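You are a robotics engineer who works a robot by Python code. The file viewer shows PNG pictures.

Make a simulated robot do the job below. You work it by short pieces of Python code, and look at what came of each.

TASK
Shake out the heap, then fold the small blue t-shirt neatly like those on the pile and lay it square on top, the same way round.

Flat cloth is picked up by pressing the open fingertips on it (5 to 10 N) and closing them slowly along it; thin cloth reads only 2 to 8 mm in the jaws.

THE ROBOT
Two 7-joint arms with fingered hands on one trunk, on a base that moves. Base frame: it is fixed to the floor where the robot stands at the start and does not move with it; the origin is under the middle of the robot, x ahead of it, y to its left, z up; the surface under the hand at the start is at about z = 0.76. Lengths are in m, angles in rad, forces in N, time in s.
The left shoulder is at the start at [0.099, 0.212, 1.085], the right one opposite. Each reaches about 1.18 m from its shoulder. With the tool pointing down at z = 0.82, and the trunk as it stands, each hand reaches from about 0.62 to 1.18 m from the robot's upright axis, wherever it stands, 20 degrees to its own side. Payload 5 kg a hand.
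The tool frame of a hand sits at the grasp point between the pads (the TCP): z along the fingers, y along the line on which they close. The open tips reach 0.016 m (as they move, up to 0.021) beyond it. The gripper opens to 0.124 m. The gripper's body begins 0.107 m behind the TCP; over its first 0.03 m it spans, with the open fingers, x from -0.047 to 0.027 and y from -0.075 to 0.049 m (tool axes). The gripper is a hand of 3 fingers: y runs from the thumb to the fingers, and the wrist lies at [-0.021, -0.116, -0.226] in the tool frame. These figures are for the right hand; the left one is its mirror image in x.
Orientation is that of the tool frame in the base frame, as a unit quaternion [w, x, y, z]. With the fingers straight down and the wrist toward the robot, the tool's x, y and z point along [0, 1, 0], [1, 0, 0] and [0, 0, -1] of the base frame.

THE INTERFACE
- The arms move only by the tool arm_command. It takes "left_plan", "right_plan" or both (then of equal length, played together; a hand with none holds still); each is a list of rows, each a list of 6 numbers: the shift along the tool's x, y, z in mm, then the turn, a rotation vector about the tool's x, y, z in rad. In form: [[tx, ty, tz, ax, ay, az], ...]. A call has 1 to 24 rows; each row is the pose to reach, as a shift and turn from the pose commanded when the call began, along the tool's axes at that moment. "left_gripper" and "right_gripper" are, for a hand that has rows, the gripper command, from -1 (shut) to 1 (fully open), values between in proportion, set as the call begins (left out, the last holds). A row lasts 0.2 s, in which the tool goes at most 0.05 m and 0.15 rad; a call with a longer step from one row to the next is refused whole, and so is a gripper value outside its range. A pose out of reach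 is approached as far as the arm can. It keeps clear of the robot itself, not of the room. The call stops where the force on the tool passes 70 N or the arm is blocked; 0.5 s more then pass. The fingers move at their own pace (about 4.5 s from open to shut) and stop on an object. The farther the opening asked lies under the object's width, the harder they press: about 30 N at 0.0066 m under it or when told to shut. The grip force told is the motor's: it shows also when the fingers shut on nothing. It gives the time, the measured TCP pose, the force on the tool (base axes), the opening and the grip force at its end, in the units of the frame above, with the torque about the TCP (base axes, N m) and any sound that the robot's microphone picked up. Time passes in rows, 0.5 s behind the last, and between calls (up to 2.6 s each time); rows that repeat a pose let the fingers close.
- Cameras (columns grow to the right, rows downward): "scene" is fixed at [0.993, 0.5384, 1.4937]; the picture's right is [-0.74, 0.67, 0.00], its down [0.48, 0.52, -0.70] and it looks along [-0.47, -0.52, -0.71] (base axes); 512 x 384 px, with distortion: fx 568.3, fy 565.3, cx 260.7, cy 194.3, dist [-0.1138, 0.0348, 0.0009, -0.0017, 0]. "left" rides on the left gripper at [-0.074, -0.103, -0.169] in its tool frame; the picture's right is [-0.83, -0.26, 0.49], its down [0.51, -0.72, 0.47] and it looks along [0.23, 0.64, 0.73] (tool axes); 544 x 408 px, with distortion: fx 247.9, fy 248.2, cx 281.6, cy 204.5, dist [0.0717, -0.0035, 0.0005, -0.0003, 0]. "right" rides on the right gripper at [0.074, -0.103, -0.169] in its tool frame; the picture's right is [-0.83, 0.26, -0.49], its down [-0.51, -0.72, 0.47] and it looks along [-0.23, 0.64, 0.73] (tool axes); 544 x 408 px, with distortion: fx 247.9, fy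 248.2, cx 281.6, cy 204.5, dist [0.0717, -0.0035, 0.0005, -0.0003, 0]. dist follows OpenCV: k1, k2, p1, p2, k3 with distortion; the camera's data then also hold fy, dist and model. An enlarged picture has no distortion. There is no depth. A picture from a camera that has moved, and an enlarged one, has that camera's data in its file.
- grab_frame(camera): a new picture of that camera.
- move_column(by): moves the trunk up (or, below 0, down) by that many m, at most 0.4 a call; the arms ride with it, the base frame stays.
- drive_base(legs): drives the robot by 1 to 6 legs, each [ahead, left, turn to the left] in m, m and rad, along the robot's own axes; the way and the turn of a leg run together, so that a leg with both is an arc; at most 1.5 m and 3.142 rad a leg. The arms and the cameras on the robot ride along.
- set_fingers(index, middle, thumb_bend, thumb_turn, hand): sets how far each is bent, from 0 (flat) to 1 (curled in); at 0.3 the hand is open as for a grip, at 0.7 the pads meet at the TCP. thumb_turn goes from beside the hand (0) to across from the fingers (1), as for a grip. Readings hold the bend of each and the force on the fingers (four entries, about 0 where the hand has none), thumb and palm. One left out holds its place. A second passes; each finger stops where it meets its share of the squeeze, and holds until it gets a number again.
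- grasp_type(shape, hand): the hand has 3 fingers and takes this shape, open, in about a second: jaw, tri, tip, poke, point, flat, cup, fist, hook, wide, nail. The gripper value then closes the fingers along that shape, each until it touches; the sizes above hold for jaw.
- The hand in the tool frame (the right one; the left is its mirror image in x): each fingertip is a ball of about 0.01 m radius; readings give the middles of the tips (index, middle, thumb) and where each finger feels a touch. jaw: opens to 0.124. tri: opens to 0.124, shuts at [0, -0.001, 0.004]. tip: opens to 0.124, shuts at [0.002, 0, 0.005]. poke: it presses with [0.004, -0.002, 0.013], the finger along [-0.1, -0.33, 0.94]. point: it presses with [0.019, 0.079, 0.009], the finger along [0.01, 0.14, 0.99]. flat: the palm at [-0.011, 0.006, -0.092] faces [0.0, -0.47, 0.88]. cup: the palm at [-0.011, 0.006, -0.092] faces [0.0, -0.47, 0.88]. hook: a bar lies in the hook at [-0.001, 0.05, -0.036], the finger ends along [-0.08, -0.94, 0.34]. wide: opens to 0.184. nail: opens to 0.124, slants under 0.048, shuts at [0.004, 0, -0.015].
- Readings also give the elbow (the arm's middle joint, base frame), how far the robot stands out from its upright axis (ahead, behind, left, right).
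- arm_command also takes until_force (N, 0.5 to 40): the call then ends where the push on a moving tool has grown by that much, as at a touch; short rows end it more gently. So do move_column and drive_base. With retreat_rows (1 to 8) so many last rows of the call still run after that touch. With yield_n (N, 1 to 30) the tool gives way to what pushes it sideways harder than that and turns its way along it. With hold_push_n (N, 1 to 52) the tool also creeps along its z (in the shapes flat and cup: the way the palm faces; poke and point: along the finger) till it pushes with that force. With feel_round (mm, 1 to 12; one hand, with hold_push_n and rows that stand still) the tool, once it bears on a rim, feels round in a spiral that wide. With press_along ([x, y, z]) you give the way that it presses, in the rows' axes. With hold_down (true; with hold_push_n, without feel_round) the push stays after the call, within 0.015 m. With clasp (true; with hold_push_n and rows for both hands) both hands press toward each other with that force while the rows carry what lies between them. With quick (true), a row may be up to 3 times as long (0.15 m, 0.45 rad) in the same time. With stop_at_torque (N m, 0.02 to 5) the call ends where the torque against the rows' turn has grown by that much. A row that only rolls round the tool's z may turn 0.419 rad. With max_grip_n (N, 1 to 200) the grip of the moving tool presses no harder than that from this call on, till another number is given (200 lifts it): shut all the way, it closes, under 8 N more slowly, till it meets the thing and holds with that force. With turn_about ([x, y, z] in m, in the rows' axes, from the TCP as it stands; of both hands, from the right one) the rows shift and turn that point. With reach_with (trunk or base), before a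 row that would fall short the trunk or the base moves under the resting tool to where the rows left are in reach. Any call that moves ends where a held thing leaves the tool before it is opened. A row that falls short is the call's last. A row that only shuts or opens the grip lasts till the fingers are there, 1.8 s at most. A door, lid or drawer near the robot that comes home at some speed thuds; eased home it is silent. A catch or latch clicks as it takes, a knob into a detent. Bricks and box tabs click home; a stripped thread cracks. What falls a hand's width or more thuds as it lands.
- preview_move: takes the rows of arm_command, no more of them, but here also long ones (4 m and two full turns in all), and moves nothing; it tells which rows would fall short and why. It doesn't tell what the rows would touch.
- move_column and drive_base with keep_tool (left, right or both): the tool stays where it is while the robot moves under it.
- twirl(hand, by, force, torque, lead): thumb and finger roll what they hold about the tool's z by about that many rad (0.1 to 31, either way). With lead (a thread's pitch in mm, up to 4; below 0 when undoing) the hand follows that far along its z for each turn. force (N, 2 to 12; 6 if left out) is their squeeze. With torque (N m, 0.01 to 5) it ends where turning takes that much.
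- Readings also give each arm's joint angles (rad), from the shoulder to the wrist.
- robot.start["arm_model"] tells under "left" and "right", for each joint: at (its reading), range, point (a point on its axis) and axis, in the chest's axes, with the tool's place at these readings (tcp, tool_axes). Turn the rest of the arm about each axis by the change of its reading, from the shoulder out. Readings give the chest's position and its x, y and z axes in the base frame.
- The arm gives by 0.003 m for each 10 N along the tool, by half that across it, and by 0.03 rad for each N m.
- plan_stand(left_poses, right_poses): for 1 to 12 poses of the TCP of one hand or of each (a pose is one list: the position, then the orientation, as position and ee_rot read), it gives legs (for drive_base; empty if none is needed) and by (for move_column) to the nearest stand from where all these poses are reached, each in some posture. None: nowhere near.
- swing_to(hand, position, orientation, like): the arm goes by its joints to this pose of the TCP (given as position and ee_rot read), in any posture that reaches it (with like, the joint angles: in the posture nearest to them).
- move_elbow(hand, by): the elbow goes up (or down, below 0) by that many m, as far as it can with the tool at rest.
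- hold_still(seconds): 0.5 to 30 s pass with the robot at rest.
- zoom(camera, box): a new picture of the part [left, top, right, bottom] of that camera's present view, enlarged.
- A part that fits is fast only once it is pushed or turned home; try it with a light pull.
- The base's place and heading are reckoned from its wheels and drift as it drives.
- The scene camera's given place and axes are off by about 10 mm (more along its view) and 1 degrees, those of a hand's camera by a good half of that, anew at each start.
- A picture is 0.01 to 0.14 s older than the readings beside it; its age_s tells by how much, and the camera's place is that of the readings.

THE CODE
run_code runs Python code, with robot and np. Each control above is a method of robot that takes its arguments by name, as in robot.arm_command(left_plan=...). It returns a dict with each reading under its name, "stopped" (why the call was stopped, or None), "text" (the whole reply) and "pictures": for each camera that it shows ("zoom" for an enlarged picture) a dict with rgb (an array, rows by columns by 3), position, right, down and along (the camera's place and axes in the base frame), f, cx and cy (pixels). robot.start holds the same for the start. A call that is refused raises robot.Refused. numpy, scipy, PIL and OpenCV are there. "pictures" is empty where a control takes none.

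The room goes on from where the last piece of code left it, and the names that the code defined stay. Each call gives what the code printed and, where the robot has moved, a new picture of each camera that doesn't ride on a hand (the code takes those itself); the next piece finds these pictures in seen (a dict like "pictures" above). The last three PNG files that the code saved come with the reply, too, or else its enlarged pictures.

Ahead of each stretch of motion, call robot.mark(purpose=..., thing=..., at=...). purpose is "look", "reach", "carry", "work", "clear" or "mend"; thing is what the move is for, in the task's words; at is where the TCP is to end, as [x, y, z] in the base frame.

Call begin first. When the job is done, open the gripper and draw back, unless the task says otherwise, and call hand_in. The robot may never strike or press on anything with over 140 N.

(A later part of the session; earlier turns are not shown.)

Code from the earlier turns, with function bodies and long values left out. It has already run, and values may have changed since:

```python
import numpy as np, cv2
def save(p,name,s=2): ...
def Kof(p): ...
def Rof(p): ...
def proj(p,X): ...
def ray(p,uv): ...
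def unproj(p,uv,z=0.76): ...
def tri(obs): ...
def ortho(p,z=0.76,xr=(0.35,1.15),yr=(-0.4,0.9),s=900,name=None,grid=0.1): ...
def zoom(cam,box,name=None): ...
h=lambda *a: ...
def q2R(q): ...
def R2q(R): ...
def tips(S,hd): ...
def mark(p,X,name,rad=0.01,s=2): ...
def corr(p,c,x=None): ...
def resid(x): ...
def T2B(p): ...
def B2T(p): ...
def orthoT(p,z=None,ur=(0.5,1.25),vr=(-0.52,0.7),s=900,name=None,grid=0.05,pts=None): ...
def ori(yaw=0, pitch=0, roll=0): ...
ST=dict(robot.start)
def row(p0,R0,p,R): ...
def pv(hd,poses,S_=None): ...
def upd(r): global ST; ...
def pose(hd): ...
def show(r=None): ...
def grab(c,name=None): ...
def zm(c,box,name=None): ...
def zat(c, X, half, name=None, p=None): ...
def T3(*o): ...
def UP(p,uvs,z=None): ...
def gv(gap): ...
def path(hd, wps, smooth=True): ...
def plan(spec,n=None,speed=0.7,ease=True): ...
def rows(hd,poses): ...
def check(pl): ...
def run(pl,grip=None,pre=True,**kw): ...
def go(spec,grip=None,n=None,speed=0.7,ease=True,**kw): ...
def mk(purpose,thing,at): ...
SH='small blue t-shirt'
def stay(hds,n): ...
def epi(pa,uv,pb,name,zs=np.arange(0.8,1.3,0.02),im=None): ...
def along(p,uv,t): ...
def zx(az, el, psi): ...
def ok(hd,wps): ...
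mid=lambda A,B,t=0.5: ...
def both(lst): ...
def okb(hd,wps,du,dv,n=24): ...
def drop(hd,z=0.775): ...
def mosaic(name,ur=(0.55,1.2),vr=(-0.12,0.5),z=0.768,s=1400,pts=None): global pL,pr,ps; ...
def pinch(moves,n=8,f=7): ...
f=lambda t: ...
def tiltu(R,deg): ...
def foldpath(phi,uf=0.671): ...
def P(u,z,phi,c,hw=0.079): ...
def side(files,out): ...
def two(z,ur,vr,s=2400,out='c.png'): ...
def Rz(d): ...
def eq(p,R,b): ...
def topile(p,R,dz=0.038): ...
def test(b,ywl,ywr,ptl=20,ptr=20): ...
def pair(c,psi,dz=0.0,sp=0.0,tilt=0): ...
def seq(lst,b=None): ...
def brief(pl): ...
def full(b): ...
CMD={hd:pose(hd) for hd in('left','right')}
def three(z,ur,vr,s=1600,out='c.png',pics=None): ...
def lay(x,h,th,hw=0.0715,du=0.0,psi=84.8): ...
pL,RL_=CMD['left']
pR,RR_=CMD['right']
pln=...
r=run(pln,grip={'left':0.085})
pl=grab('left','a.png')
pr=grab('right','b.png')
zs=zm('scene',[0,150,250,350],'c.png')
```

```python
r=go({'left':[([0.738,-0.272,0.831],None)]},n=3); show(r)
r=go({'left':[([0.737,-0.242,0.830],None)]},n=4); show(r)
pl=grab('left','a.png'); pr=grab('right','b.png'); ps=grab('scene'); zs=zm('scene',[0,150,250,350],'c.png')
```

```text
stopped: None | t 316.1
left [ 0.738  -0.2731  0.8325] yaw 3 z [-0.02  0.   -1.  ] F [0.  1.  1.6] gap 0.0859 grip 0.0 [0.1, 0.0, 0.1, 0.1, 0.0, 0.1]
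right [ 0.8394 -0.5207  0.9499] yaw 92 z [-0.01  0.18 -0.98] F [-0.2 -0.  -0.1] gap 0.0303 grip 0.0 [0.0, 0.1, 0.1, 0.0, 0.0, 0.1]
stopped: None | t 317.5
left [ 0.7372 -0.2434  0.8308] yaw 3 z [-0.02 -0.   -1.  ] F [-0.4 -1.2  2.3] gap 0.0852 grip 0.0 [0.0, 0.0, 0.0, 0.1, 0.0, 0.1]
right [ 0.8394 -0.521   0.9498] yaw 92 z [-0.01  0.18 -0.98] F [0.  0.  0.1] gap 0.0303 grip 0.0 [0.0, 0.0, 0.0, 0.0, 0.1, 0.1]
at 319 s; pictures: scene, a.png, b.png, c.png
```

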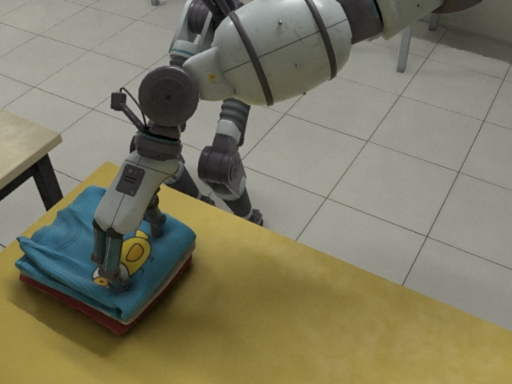

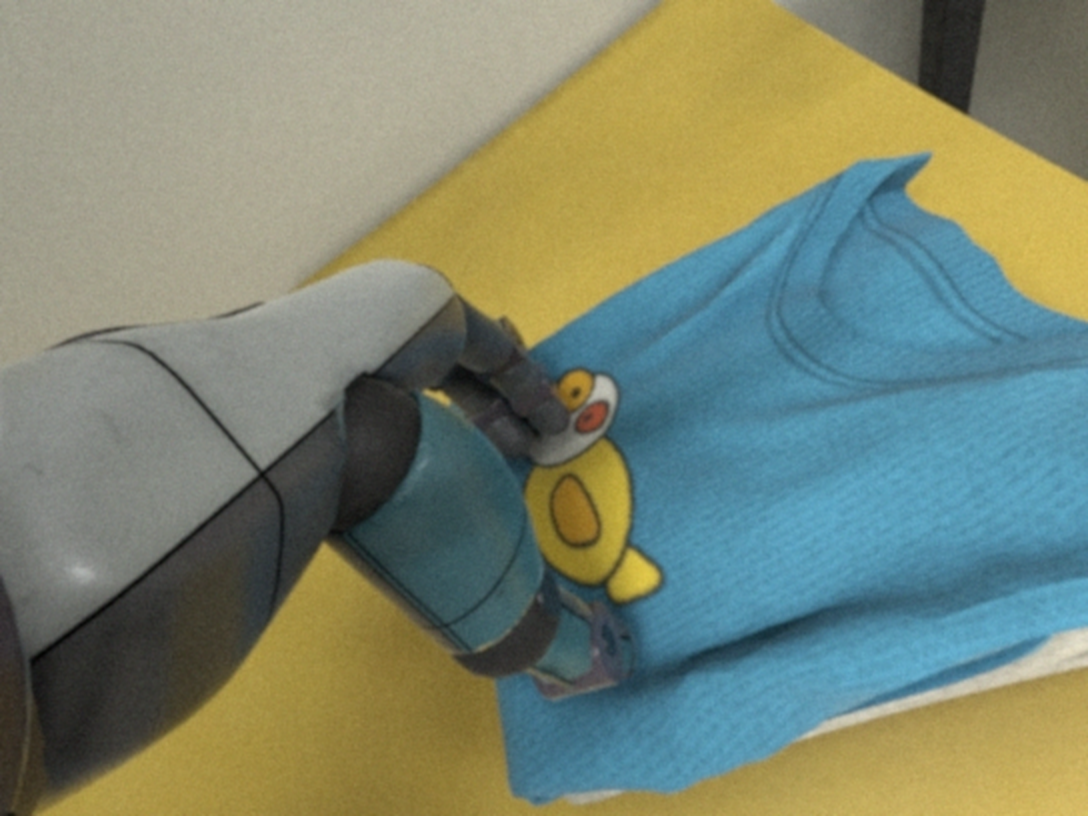

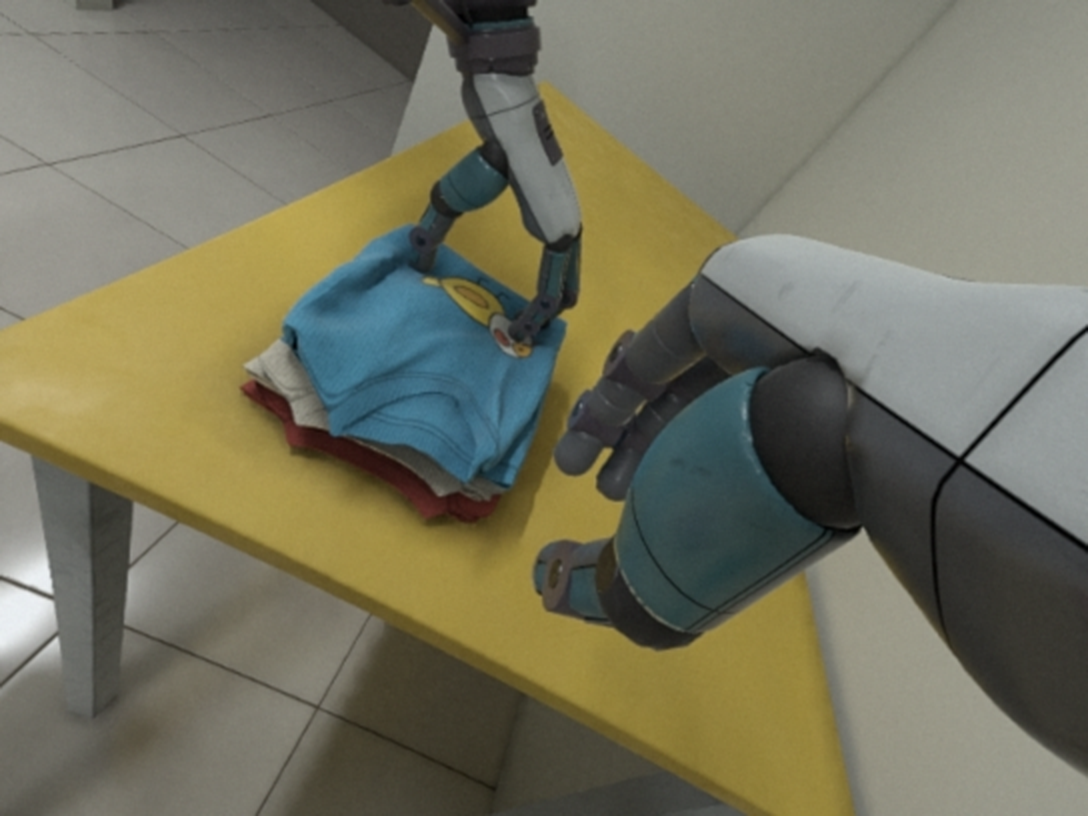

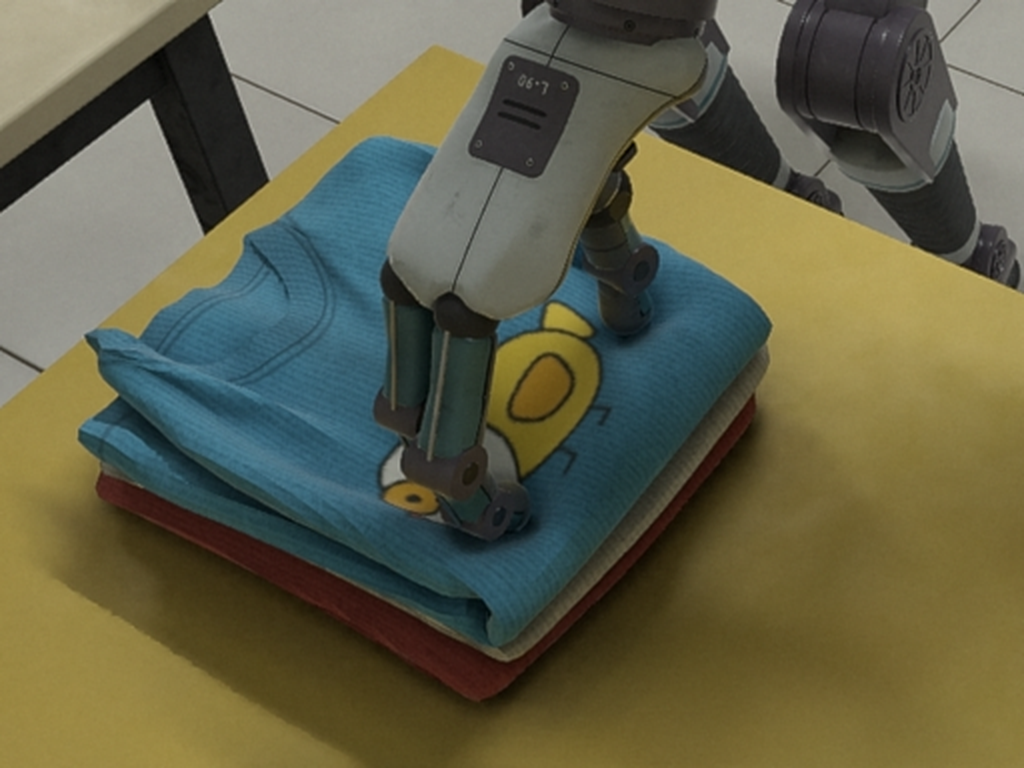

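```python
mk('clear','folded '+SH,[0.70,-0.20,0.96])
pln=plan({'left':[([0.737,-0.242,0.87],None),([0.715,-0.215,0.95],ori(0,0))]},n=6); print(brief(pln))
r=run(pln); show(r)
pl=grab('left','a.png'); pr=grab('right'); zr=zm('right',[100,90,310,280],'b.png'); ps=grab('scene'); zs=zm('scene',[0,150,250,350],'c.png')
```

```text
every row is in reach
stopped: None | t 320.4
left [ 0.7154 -0.2162  0.9504] yaw 0 z [ 0. -0. -1.] F [-0.   0.3 -0.1] gap 0.0864 grip 0.0 [0.0, 0.0, 0.1, 0.1, 0.1, 0.0]
right [ 0.8396 -0.521   0.9496] yaw 92 z [-0.01  0.18 -0.98] F [ 0.2  0.  -0.1] gap 0.0303 grip 0.1 [0.0, 0.0, 0.1, 0.0, 0.0, 0.0]
at 320 s; pictures: scene, a.png, b.png, c.png
```

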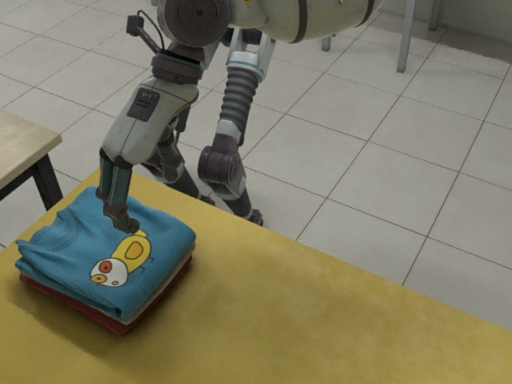

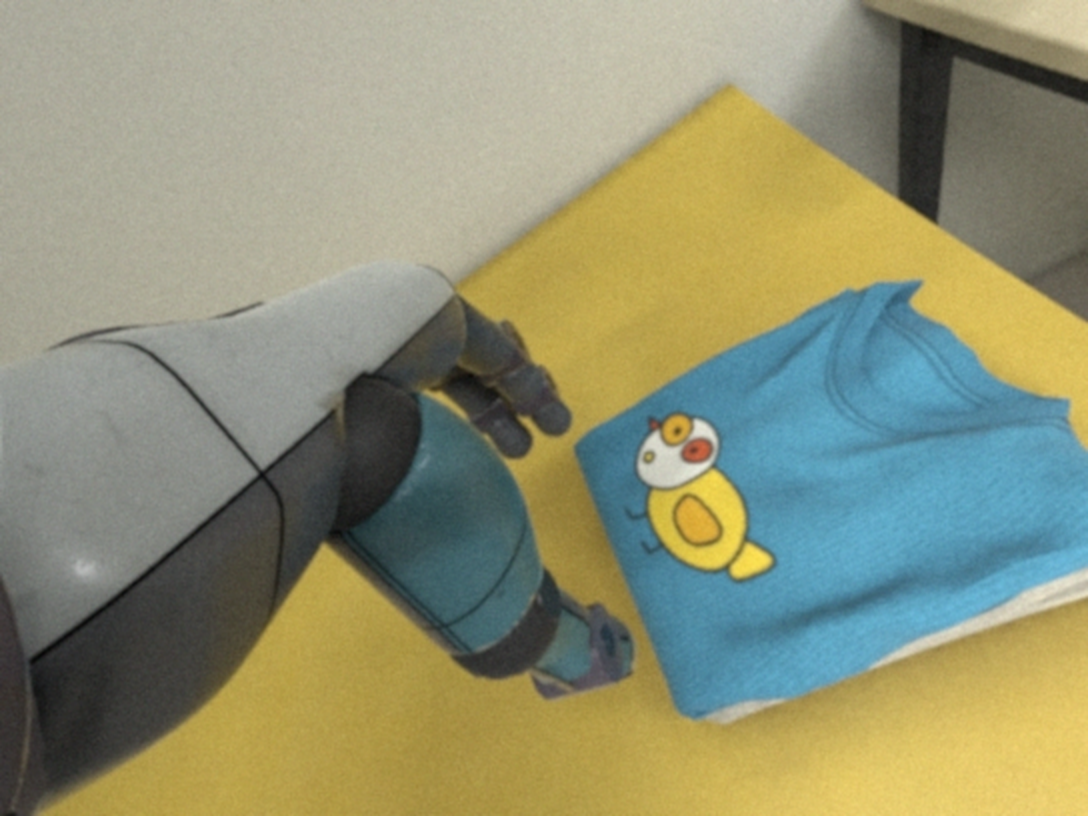

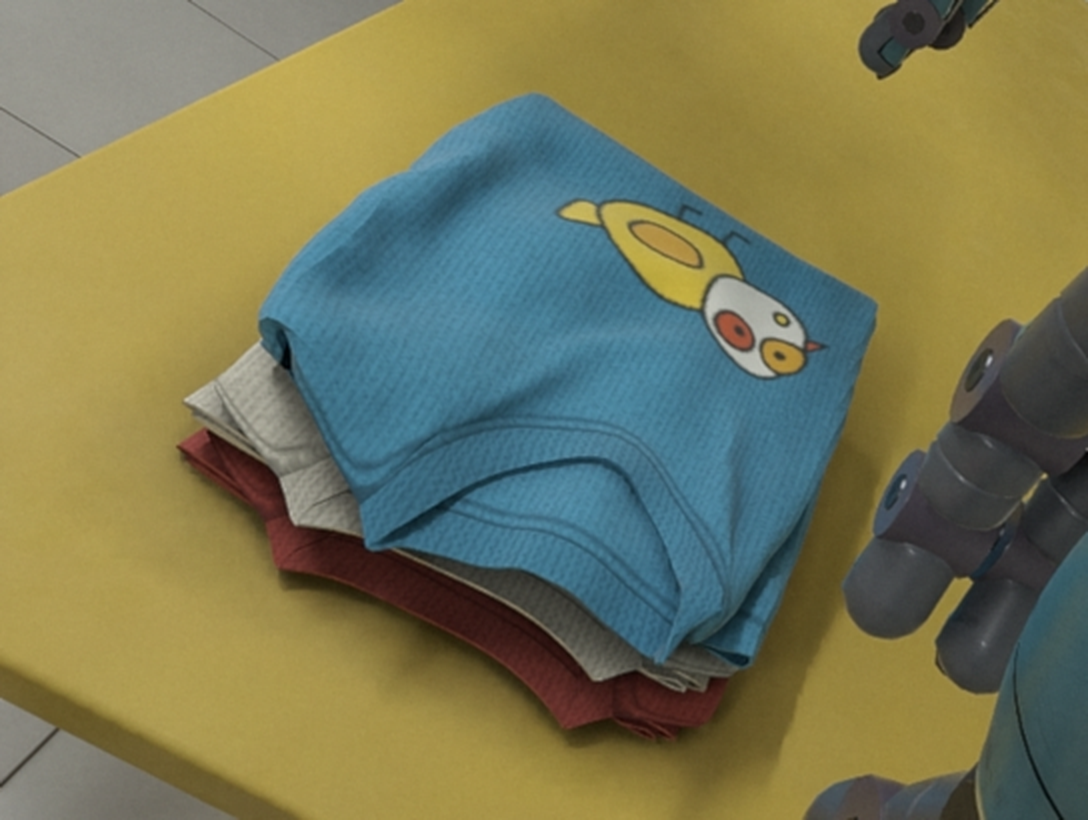

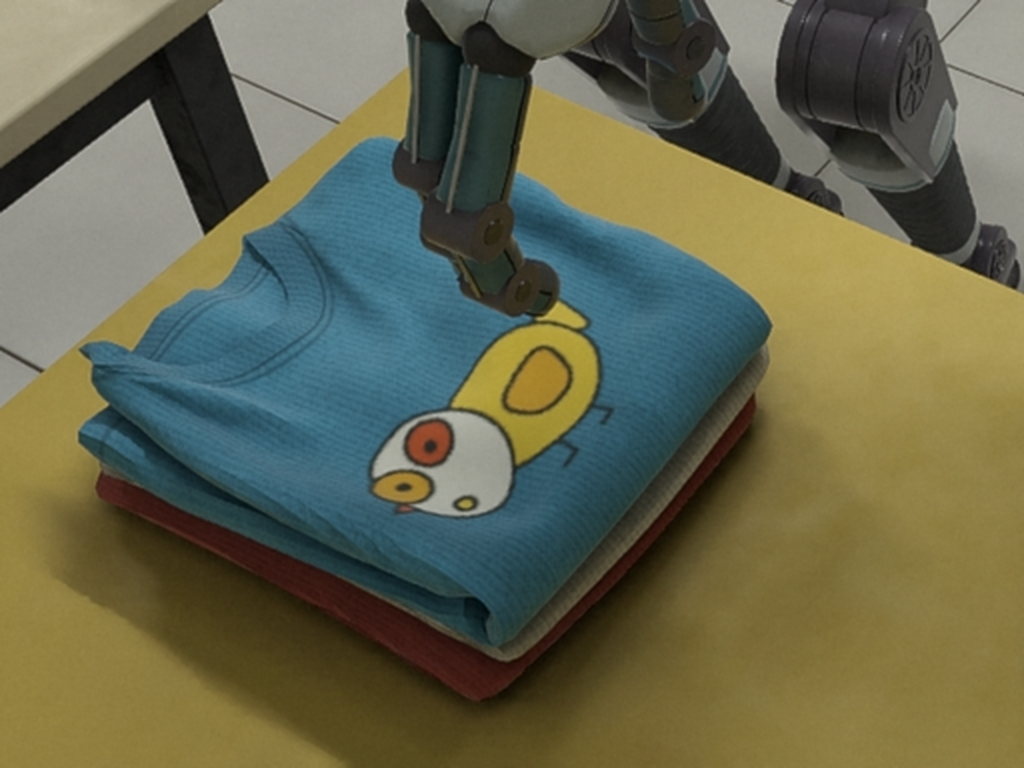

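```python
print('R tip',T3((zs,(80,349)),(zr,(662,662))),T3((pl,(922,281)),(zr,(662,662))))
print('L tip',T3((zs,(245,238)),(zr,(368,548))),T3((pl,(1069,400)),(zr,(368,548))))
print('L corner',T3((zs,(365,141)),(zr,(262,325))))
print('hem far',T3((zs,(79,435)),(zr,(750,664))))
print('red eye',T3((zs,(430,444)),(zr,(735,330))),'tail',T3((pl,(775,563)),(zr,(557,212))))
print('spine far',UP(zs,[(497,645)],0.805),'near',UP(zs,[(770,325)],0.815), UP(pl,[(690,716),(577,445)],0.81))
print('grey: near hem corner',UP(zr,[(183,402)],0.785),'tips',UP(zr,[(297,525),(597,681)],0.79))
three(0.815,(0.60,0.90),(-0.47,-0.15),pics=(pl,zr,zs))
```

```text
R tip (array([ 0.8138, -0.4349,  0.8191]), array([0.0018, 0.0018])) (array([ 0.8162, -0.4363,  0.8207]), array([0.001, 0.001]))
L tip (array([ 0.72  , -0.4385,  0.8005]), array([0.0009, 0.0009])) (array([ 0.7225, -0.4406,  0.8036]), array([0.0011, 0.0011]))
L corner (array([ 0.6613, -0.4089,  0.8291]), array([0.0011, 0.0011]))
hem far (array([ 0.8429, -0.4086,  0.8088]), array([0.0024, 0.0024]))
red eye (array([ 0.7806, -0.2666,  0.8239]), array([0.0015, 0.0015])) tail (array([ 0.6985, -0.2775,  0.8321]), array([0.0008, 0.0008]))
spine far [[ 0.8305 -0.1922  0.805 ]] near [[ 0.653  -0.1896  0.815 ]] [[ 0.6548 -0.1973  0.81  ]
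 [ 0.8483 -0.1888  0.81  ]]
grey: near hem corner [[ 0.6452 -0.4135  0.785 ]] tips [[ 0.6984 -0.4367  0.79  ]
 [ 0.8031 -0.4329  0.79  ]]
at 320 s; pictures: c.png
```

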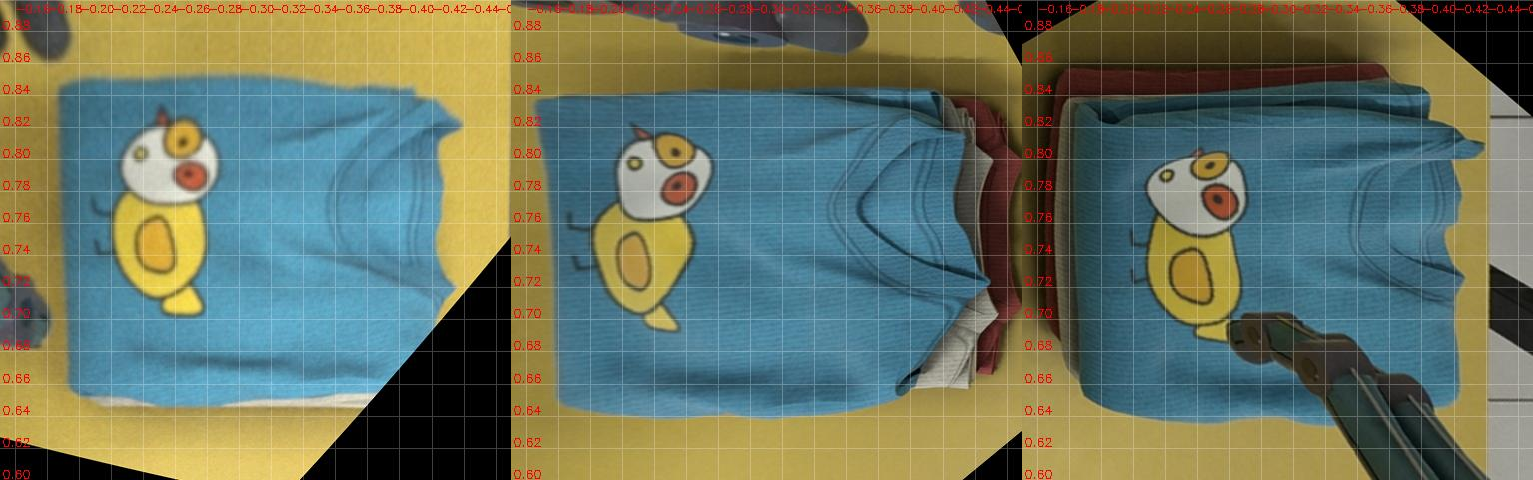

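```python
def onu(p,pts,u):
    A=UP(p,pts,0.80); B=UP(p,pts,0.85); t=(u-A[:,0])/(B[:,0]-A[:,0]); return A+(B-A)*t[:,None]
for u in (0.655,0.665,0.675):
    print(u,'scene',np.round(onu(zs,[(390,138),(525,178),(570,205),(620,222),(700,262),(745,292)],u)[:,1:],3).tolist())
    print(u,'right',np.round(onu(zr,[(275,290),(320,230),(375,185),(410,168),(460,122),(530,95)],u)[:,1:],3).tolist())
zl=zm('left',[270,120,544,380],'a.png')
```

```text
0.655 scene [[-0.4, 0.828], [-0.317, 0.843], [-0.292, 0.839], [-0.264, 0.842], [-0.222, 0.839], [-0.199, 0.833]]
0.655 right [[-0.395, 0.831], [-0.377, 0.846], [-0.346, 0.849], [-0.322, 0.844], [-0.289, 0.85], [-0.217, 0.833]]
0.665 scene [[-0.387, 0.843], [-0.305, 0.858], [-0.281, 0.853], [-0.253, 0.857], [-0.212, 0.854], [-0.19, 0.847]]
0.665 right [[-0.417, 0.854], [-0.4, 0.867], [-0.373, 0.87], [-0.35, 0.865], [-0.32, 0.871], [-0.254, 0.856]]
0.675 scene [[-0.373, 0.858], [-0.293, 0.872], [-0.27, 0.867], [-0.243, 0.871], [-0.202, 0.868], [-0.181, 0.862]]
0.675 right [[-0.439, 0.876], [-0.424, 0.888], [-0.399, 0.891], [-0.378, 0.887], [-0.351, 0.892], [-0.292, 0.878]]
at 320 s; pictures: a.png
```

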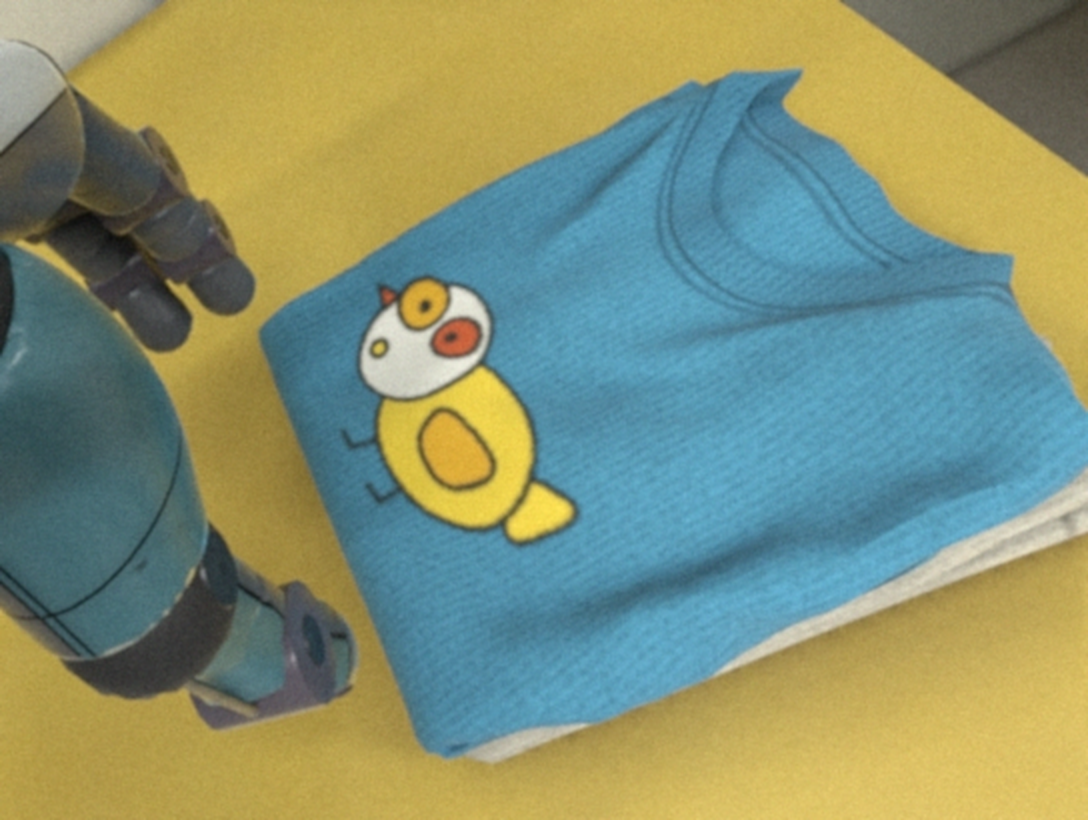

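```python
mk('work','near edge of the folded '+SH,[0.664,-0.315,0.828])
pln=plan({'left':[([0.715,-0.10,0.97],ori(-5,0)),([0.72,-0.02,0.98],ori(-8,0))],'right':[([0.76,-0.43,0.93],ori(90,5)),([0.664,-0.315,0.875],ori(88,0))]}); print(brief(pln))
r=run(pln,grip={'right':0.075,'left':0.124}); show(r)
print(np.round(B2T(np.array(tips(ST,'right'))),4))
r=go({'right':[([0.664,-0.315,0.818],None)]},n=6,ease=False,until_force=4); show(r)
CMD['right']=(pose('right')[0].copy(),CMD['right'][1])
pl=grab('left','a.png'); pr=grab('right','b.png'); ps=grab('scene'); zs=zm('scene',[0,150,250,350],'c.png')
```

```text
every row is in reach
stopped: None | t 323.4
left [ 0.7204 -0.0216  0.9801] yaw -8 z [-0.  0. -1.] F [0.2 0.3 0.1] gap 0.119 grip 0.0 [0.0, 0.0, 0.1, 0.0, 0.1, 0.0]
right [ 0.663  -0.3154  0.8762] yaw 88 z [-0.  0. -1.] F [ 0.  -0.5  0.3] gap 0.0722 grip 0.1 [0.0, 0.0, 0.1, 0.0, 0.0, 0.0]
[[ 0.655  -0.2676  0.8715]
 [ 0.679  -0.2687  0.8708]
 [ 0.6617 -0.3635  0.8725]]
stopped: stopped in row 6 (right hand): the force on the tool changed by as much as was asked; the commanded pose now lies on the row's line, as far along as the tool got | t 326.4
left [ 0.7204 -0.0216  0.98  ] yaw -8 z [-0.01  0.   -1.  ] F [-0.   0.5  0.2] gap 0.119 grip 0.0 [0.0, 0.0, 0.0, 0.0, 0.1, 0.0]
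right [ 0.6629 -0.3144  0.8244] yaw 88 z [-0.  0. -1.] F [ 0.  -0.6  2.2] gap 0.0746 grip 0.0 [0.0, 0.1, 0.1, 0.0, 0.0, 0.1]
at 326 s; pictures: scene, a.png, b.png, c.png
```

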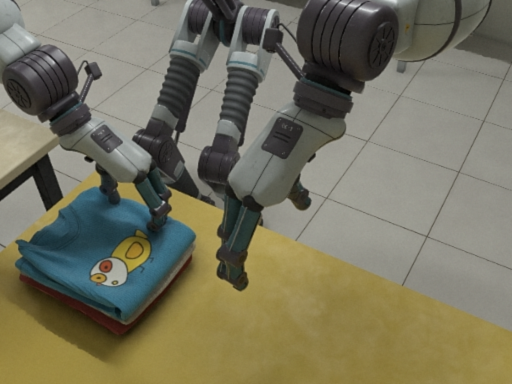

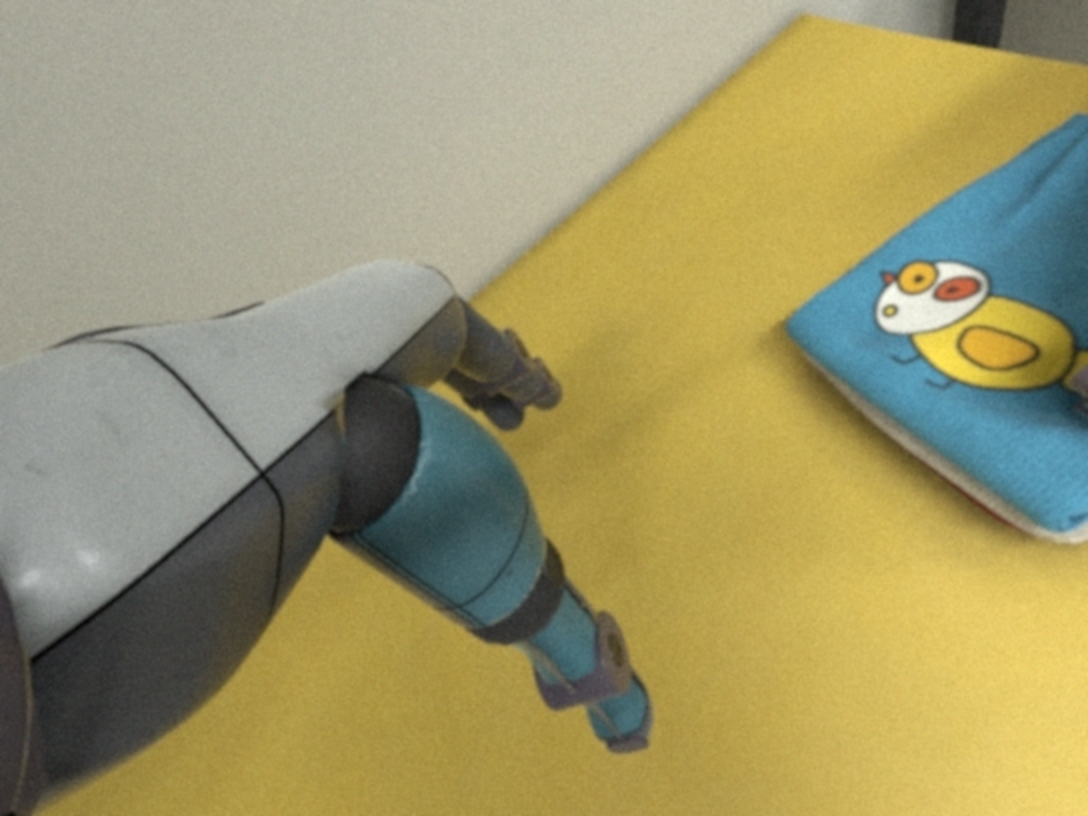

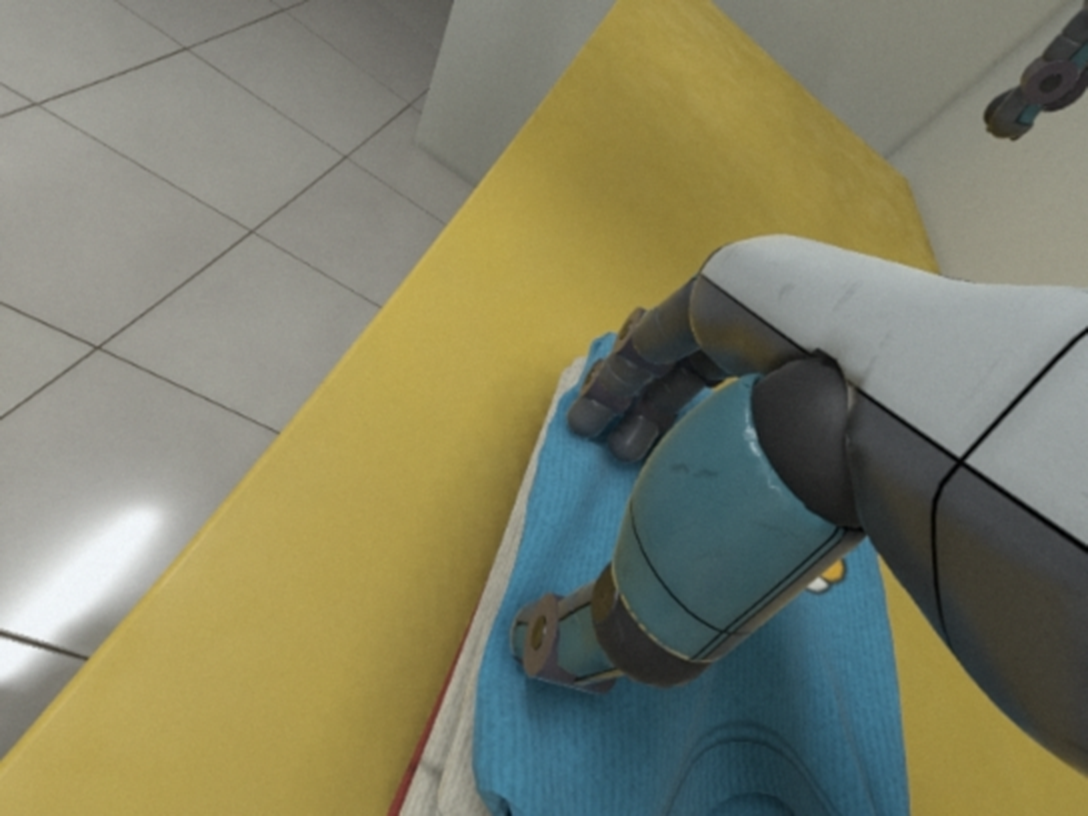

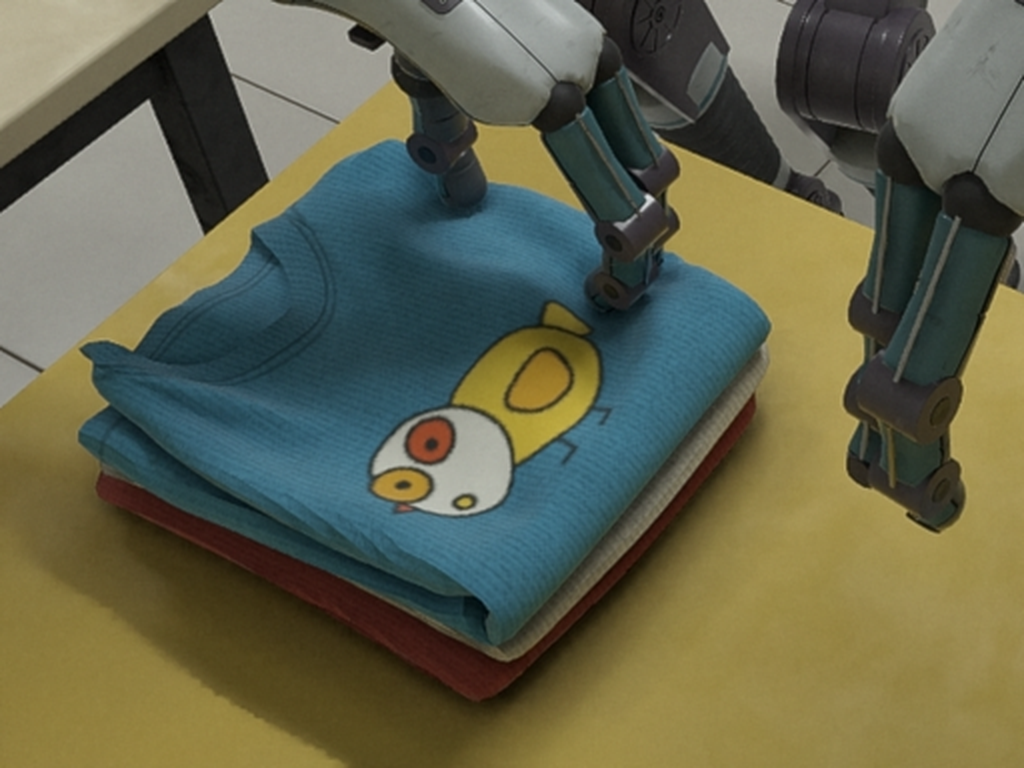

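```python
mk('clear','folded '+SH,[0.72,-0.53,0.99])
r=go({'right':[([0.663,-0.315,0.865],None)]},n=2,ease=False)
pln=plan({'right':[([0.68,-0.40,0.94],ori(84,3)),([0.73,-0.53,0.99],ori(78,6))]}); print(brief(pln))
r=run(pln,grip={'right':0.124}); show(r)
pl=grab('left'); pr=grab('right','a.png'); ps=grab('scene'); zs=zm('scene',[0,150,250,350],'b.png')
print('scene',np.round(onu(zs,[(390,138),(525,178),(570,205),(620,222)],0.655)[:,1:],3).tolist())
three(0.815,(0.60,0.90),(-0.47,-0.15),pics=(pl,pr,zs))
```

```text
every row is in reach
stopped: None | t 329.4
left [ 0.7203 -0.0214  0.9804] yaw -8 z [-0.  0. -1.] F [-0.2  0.2  0.5] gap 0.119 grip 0.0 [0.0, 0.1, 0.0, 0.0, 0.0, 0.0]
right [ 0.7292 -0.5304  0.99  ] yaw 78 z [ 0.02  0.1  -0.99] F [ 0.1 -0.   0.2] gap 0.1185 grip 0.0 [0.0, 0.1, 0.0, 0.0, 0.0, 0.1]
scene [[-0.4, 0.828], [-0.317, 0.843], [-0.292, 0.839], [-0.264, 0.842]]
at 329 s; pictures: scene, a.png, b.png, c.png
```

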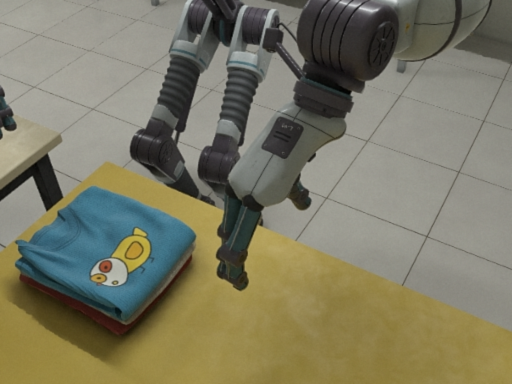

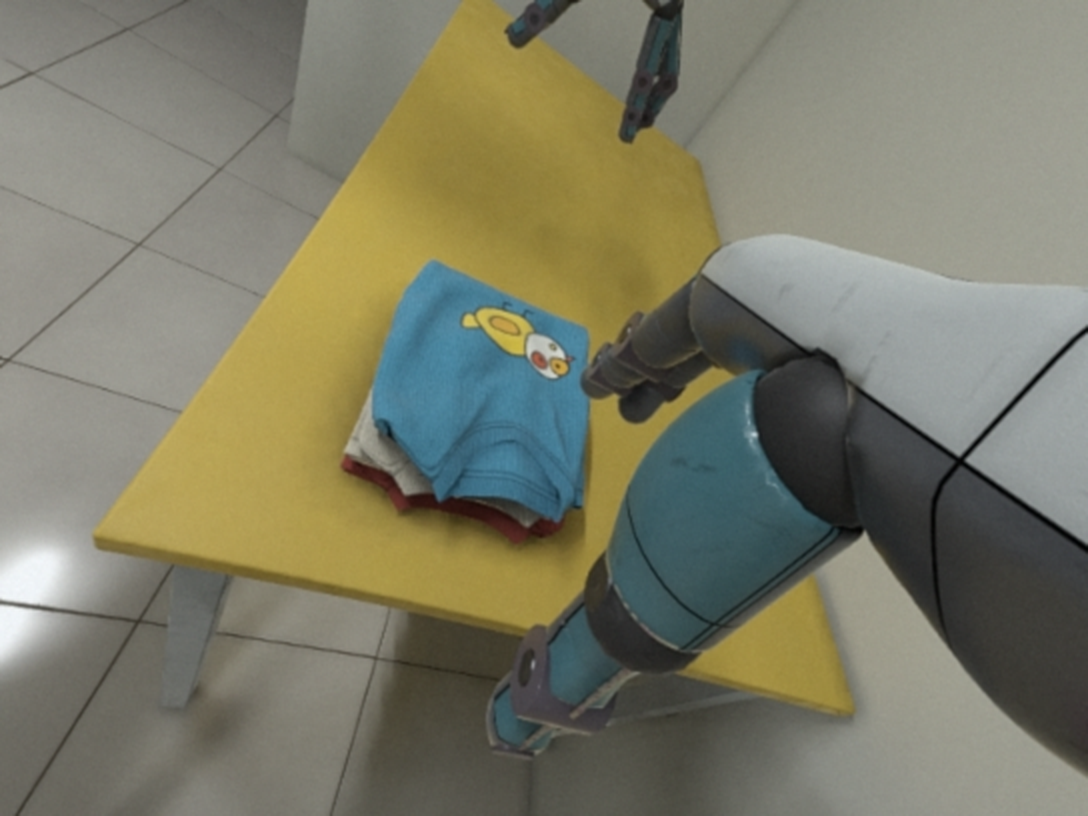

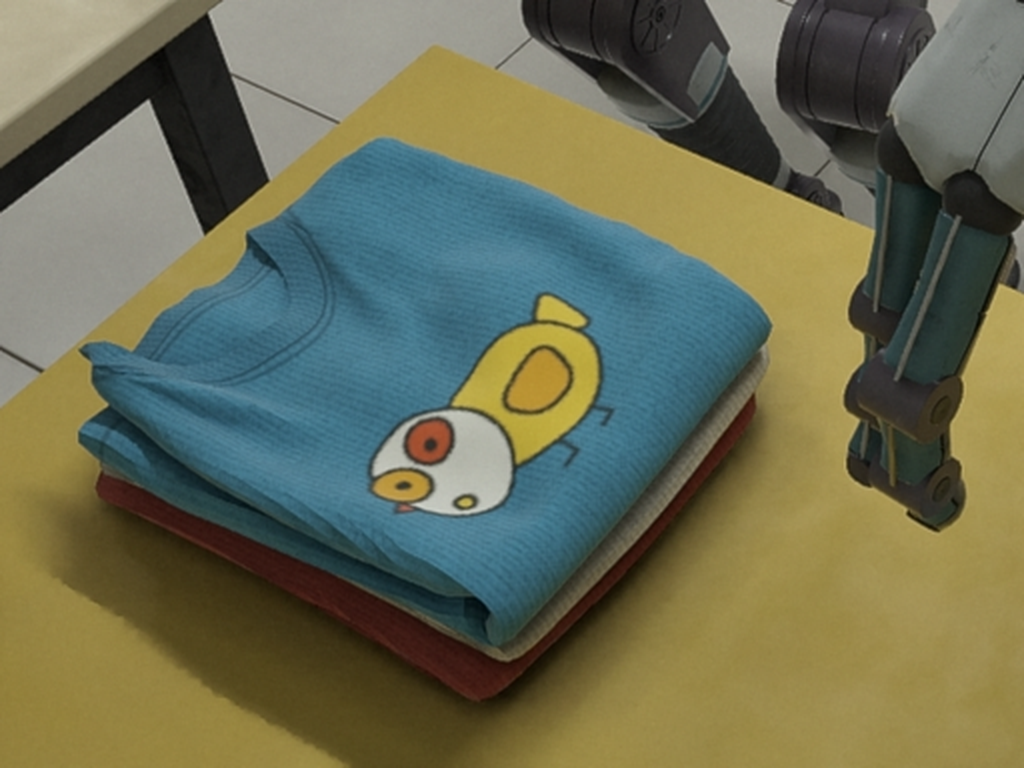

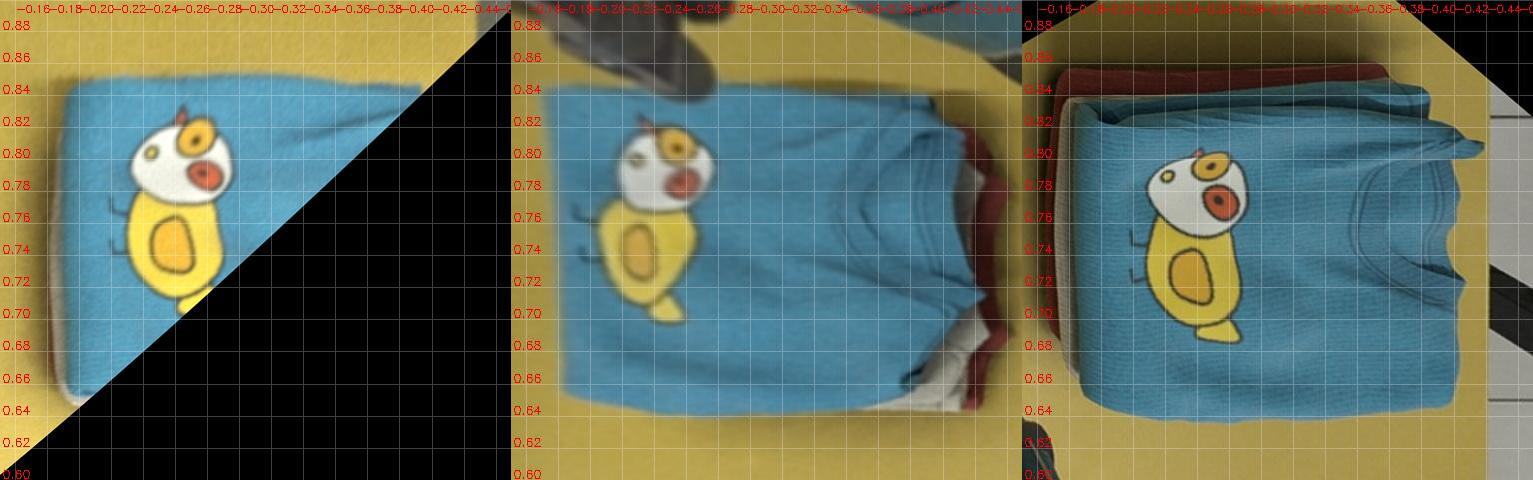

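Request:
hand_in()

```text
Handed in.
```

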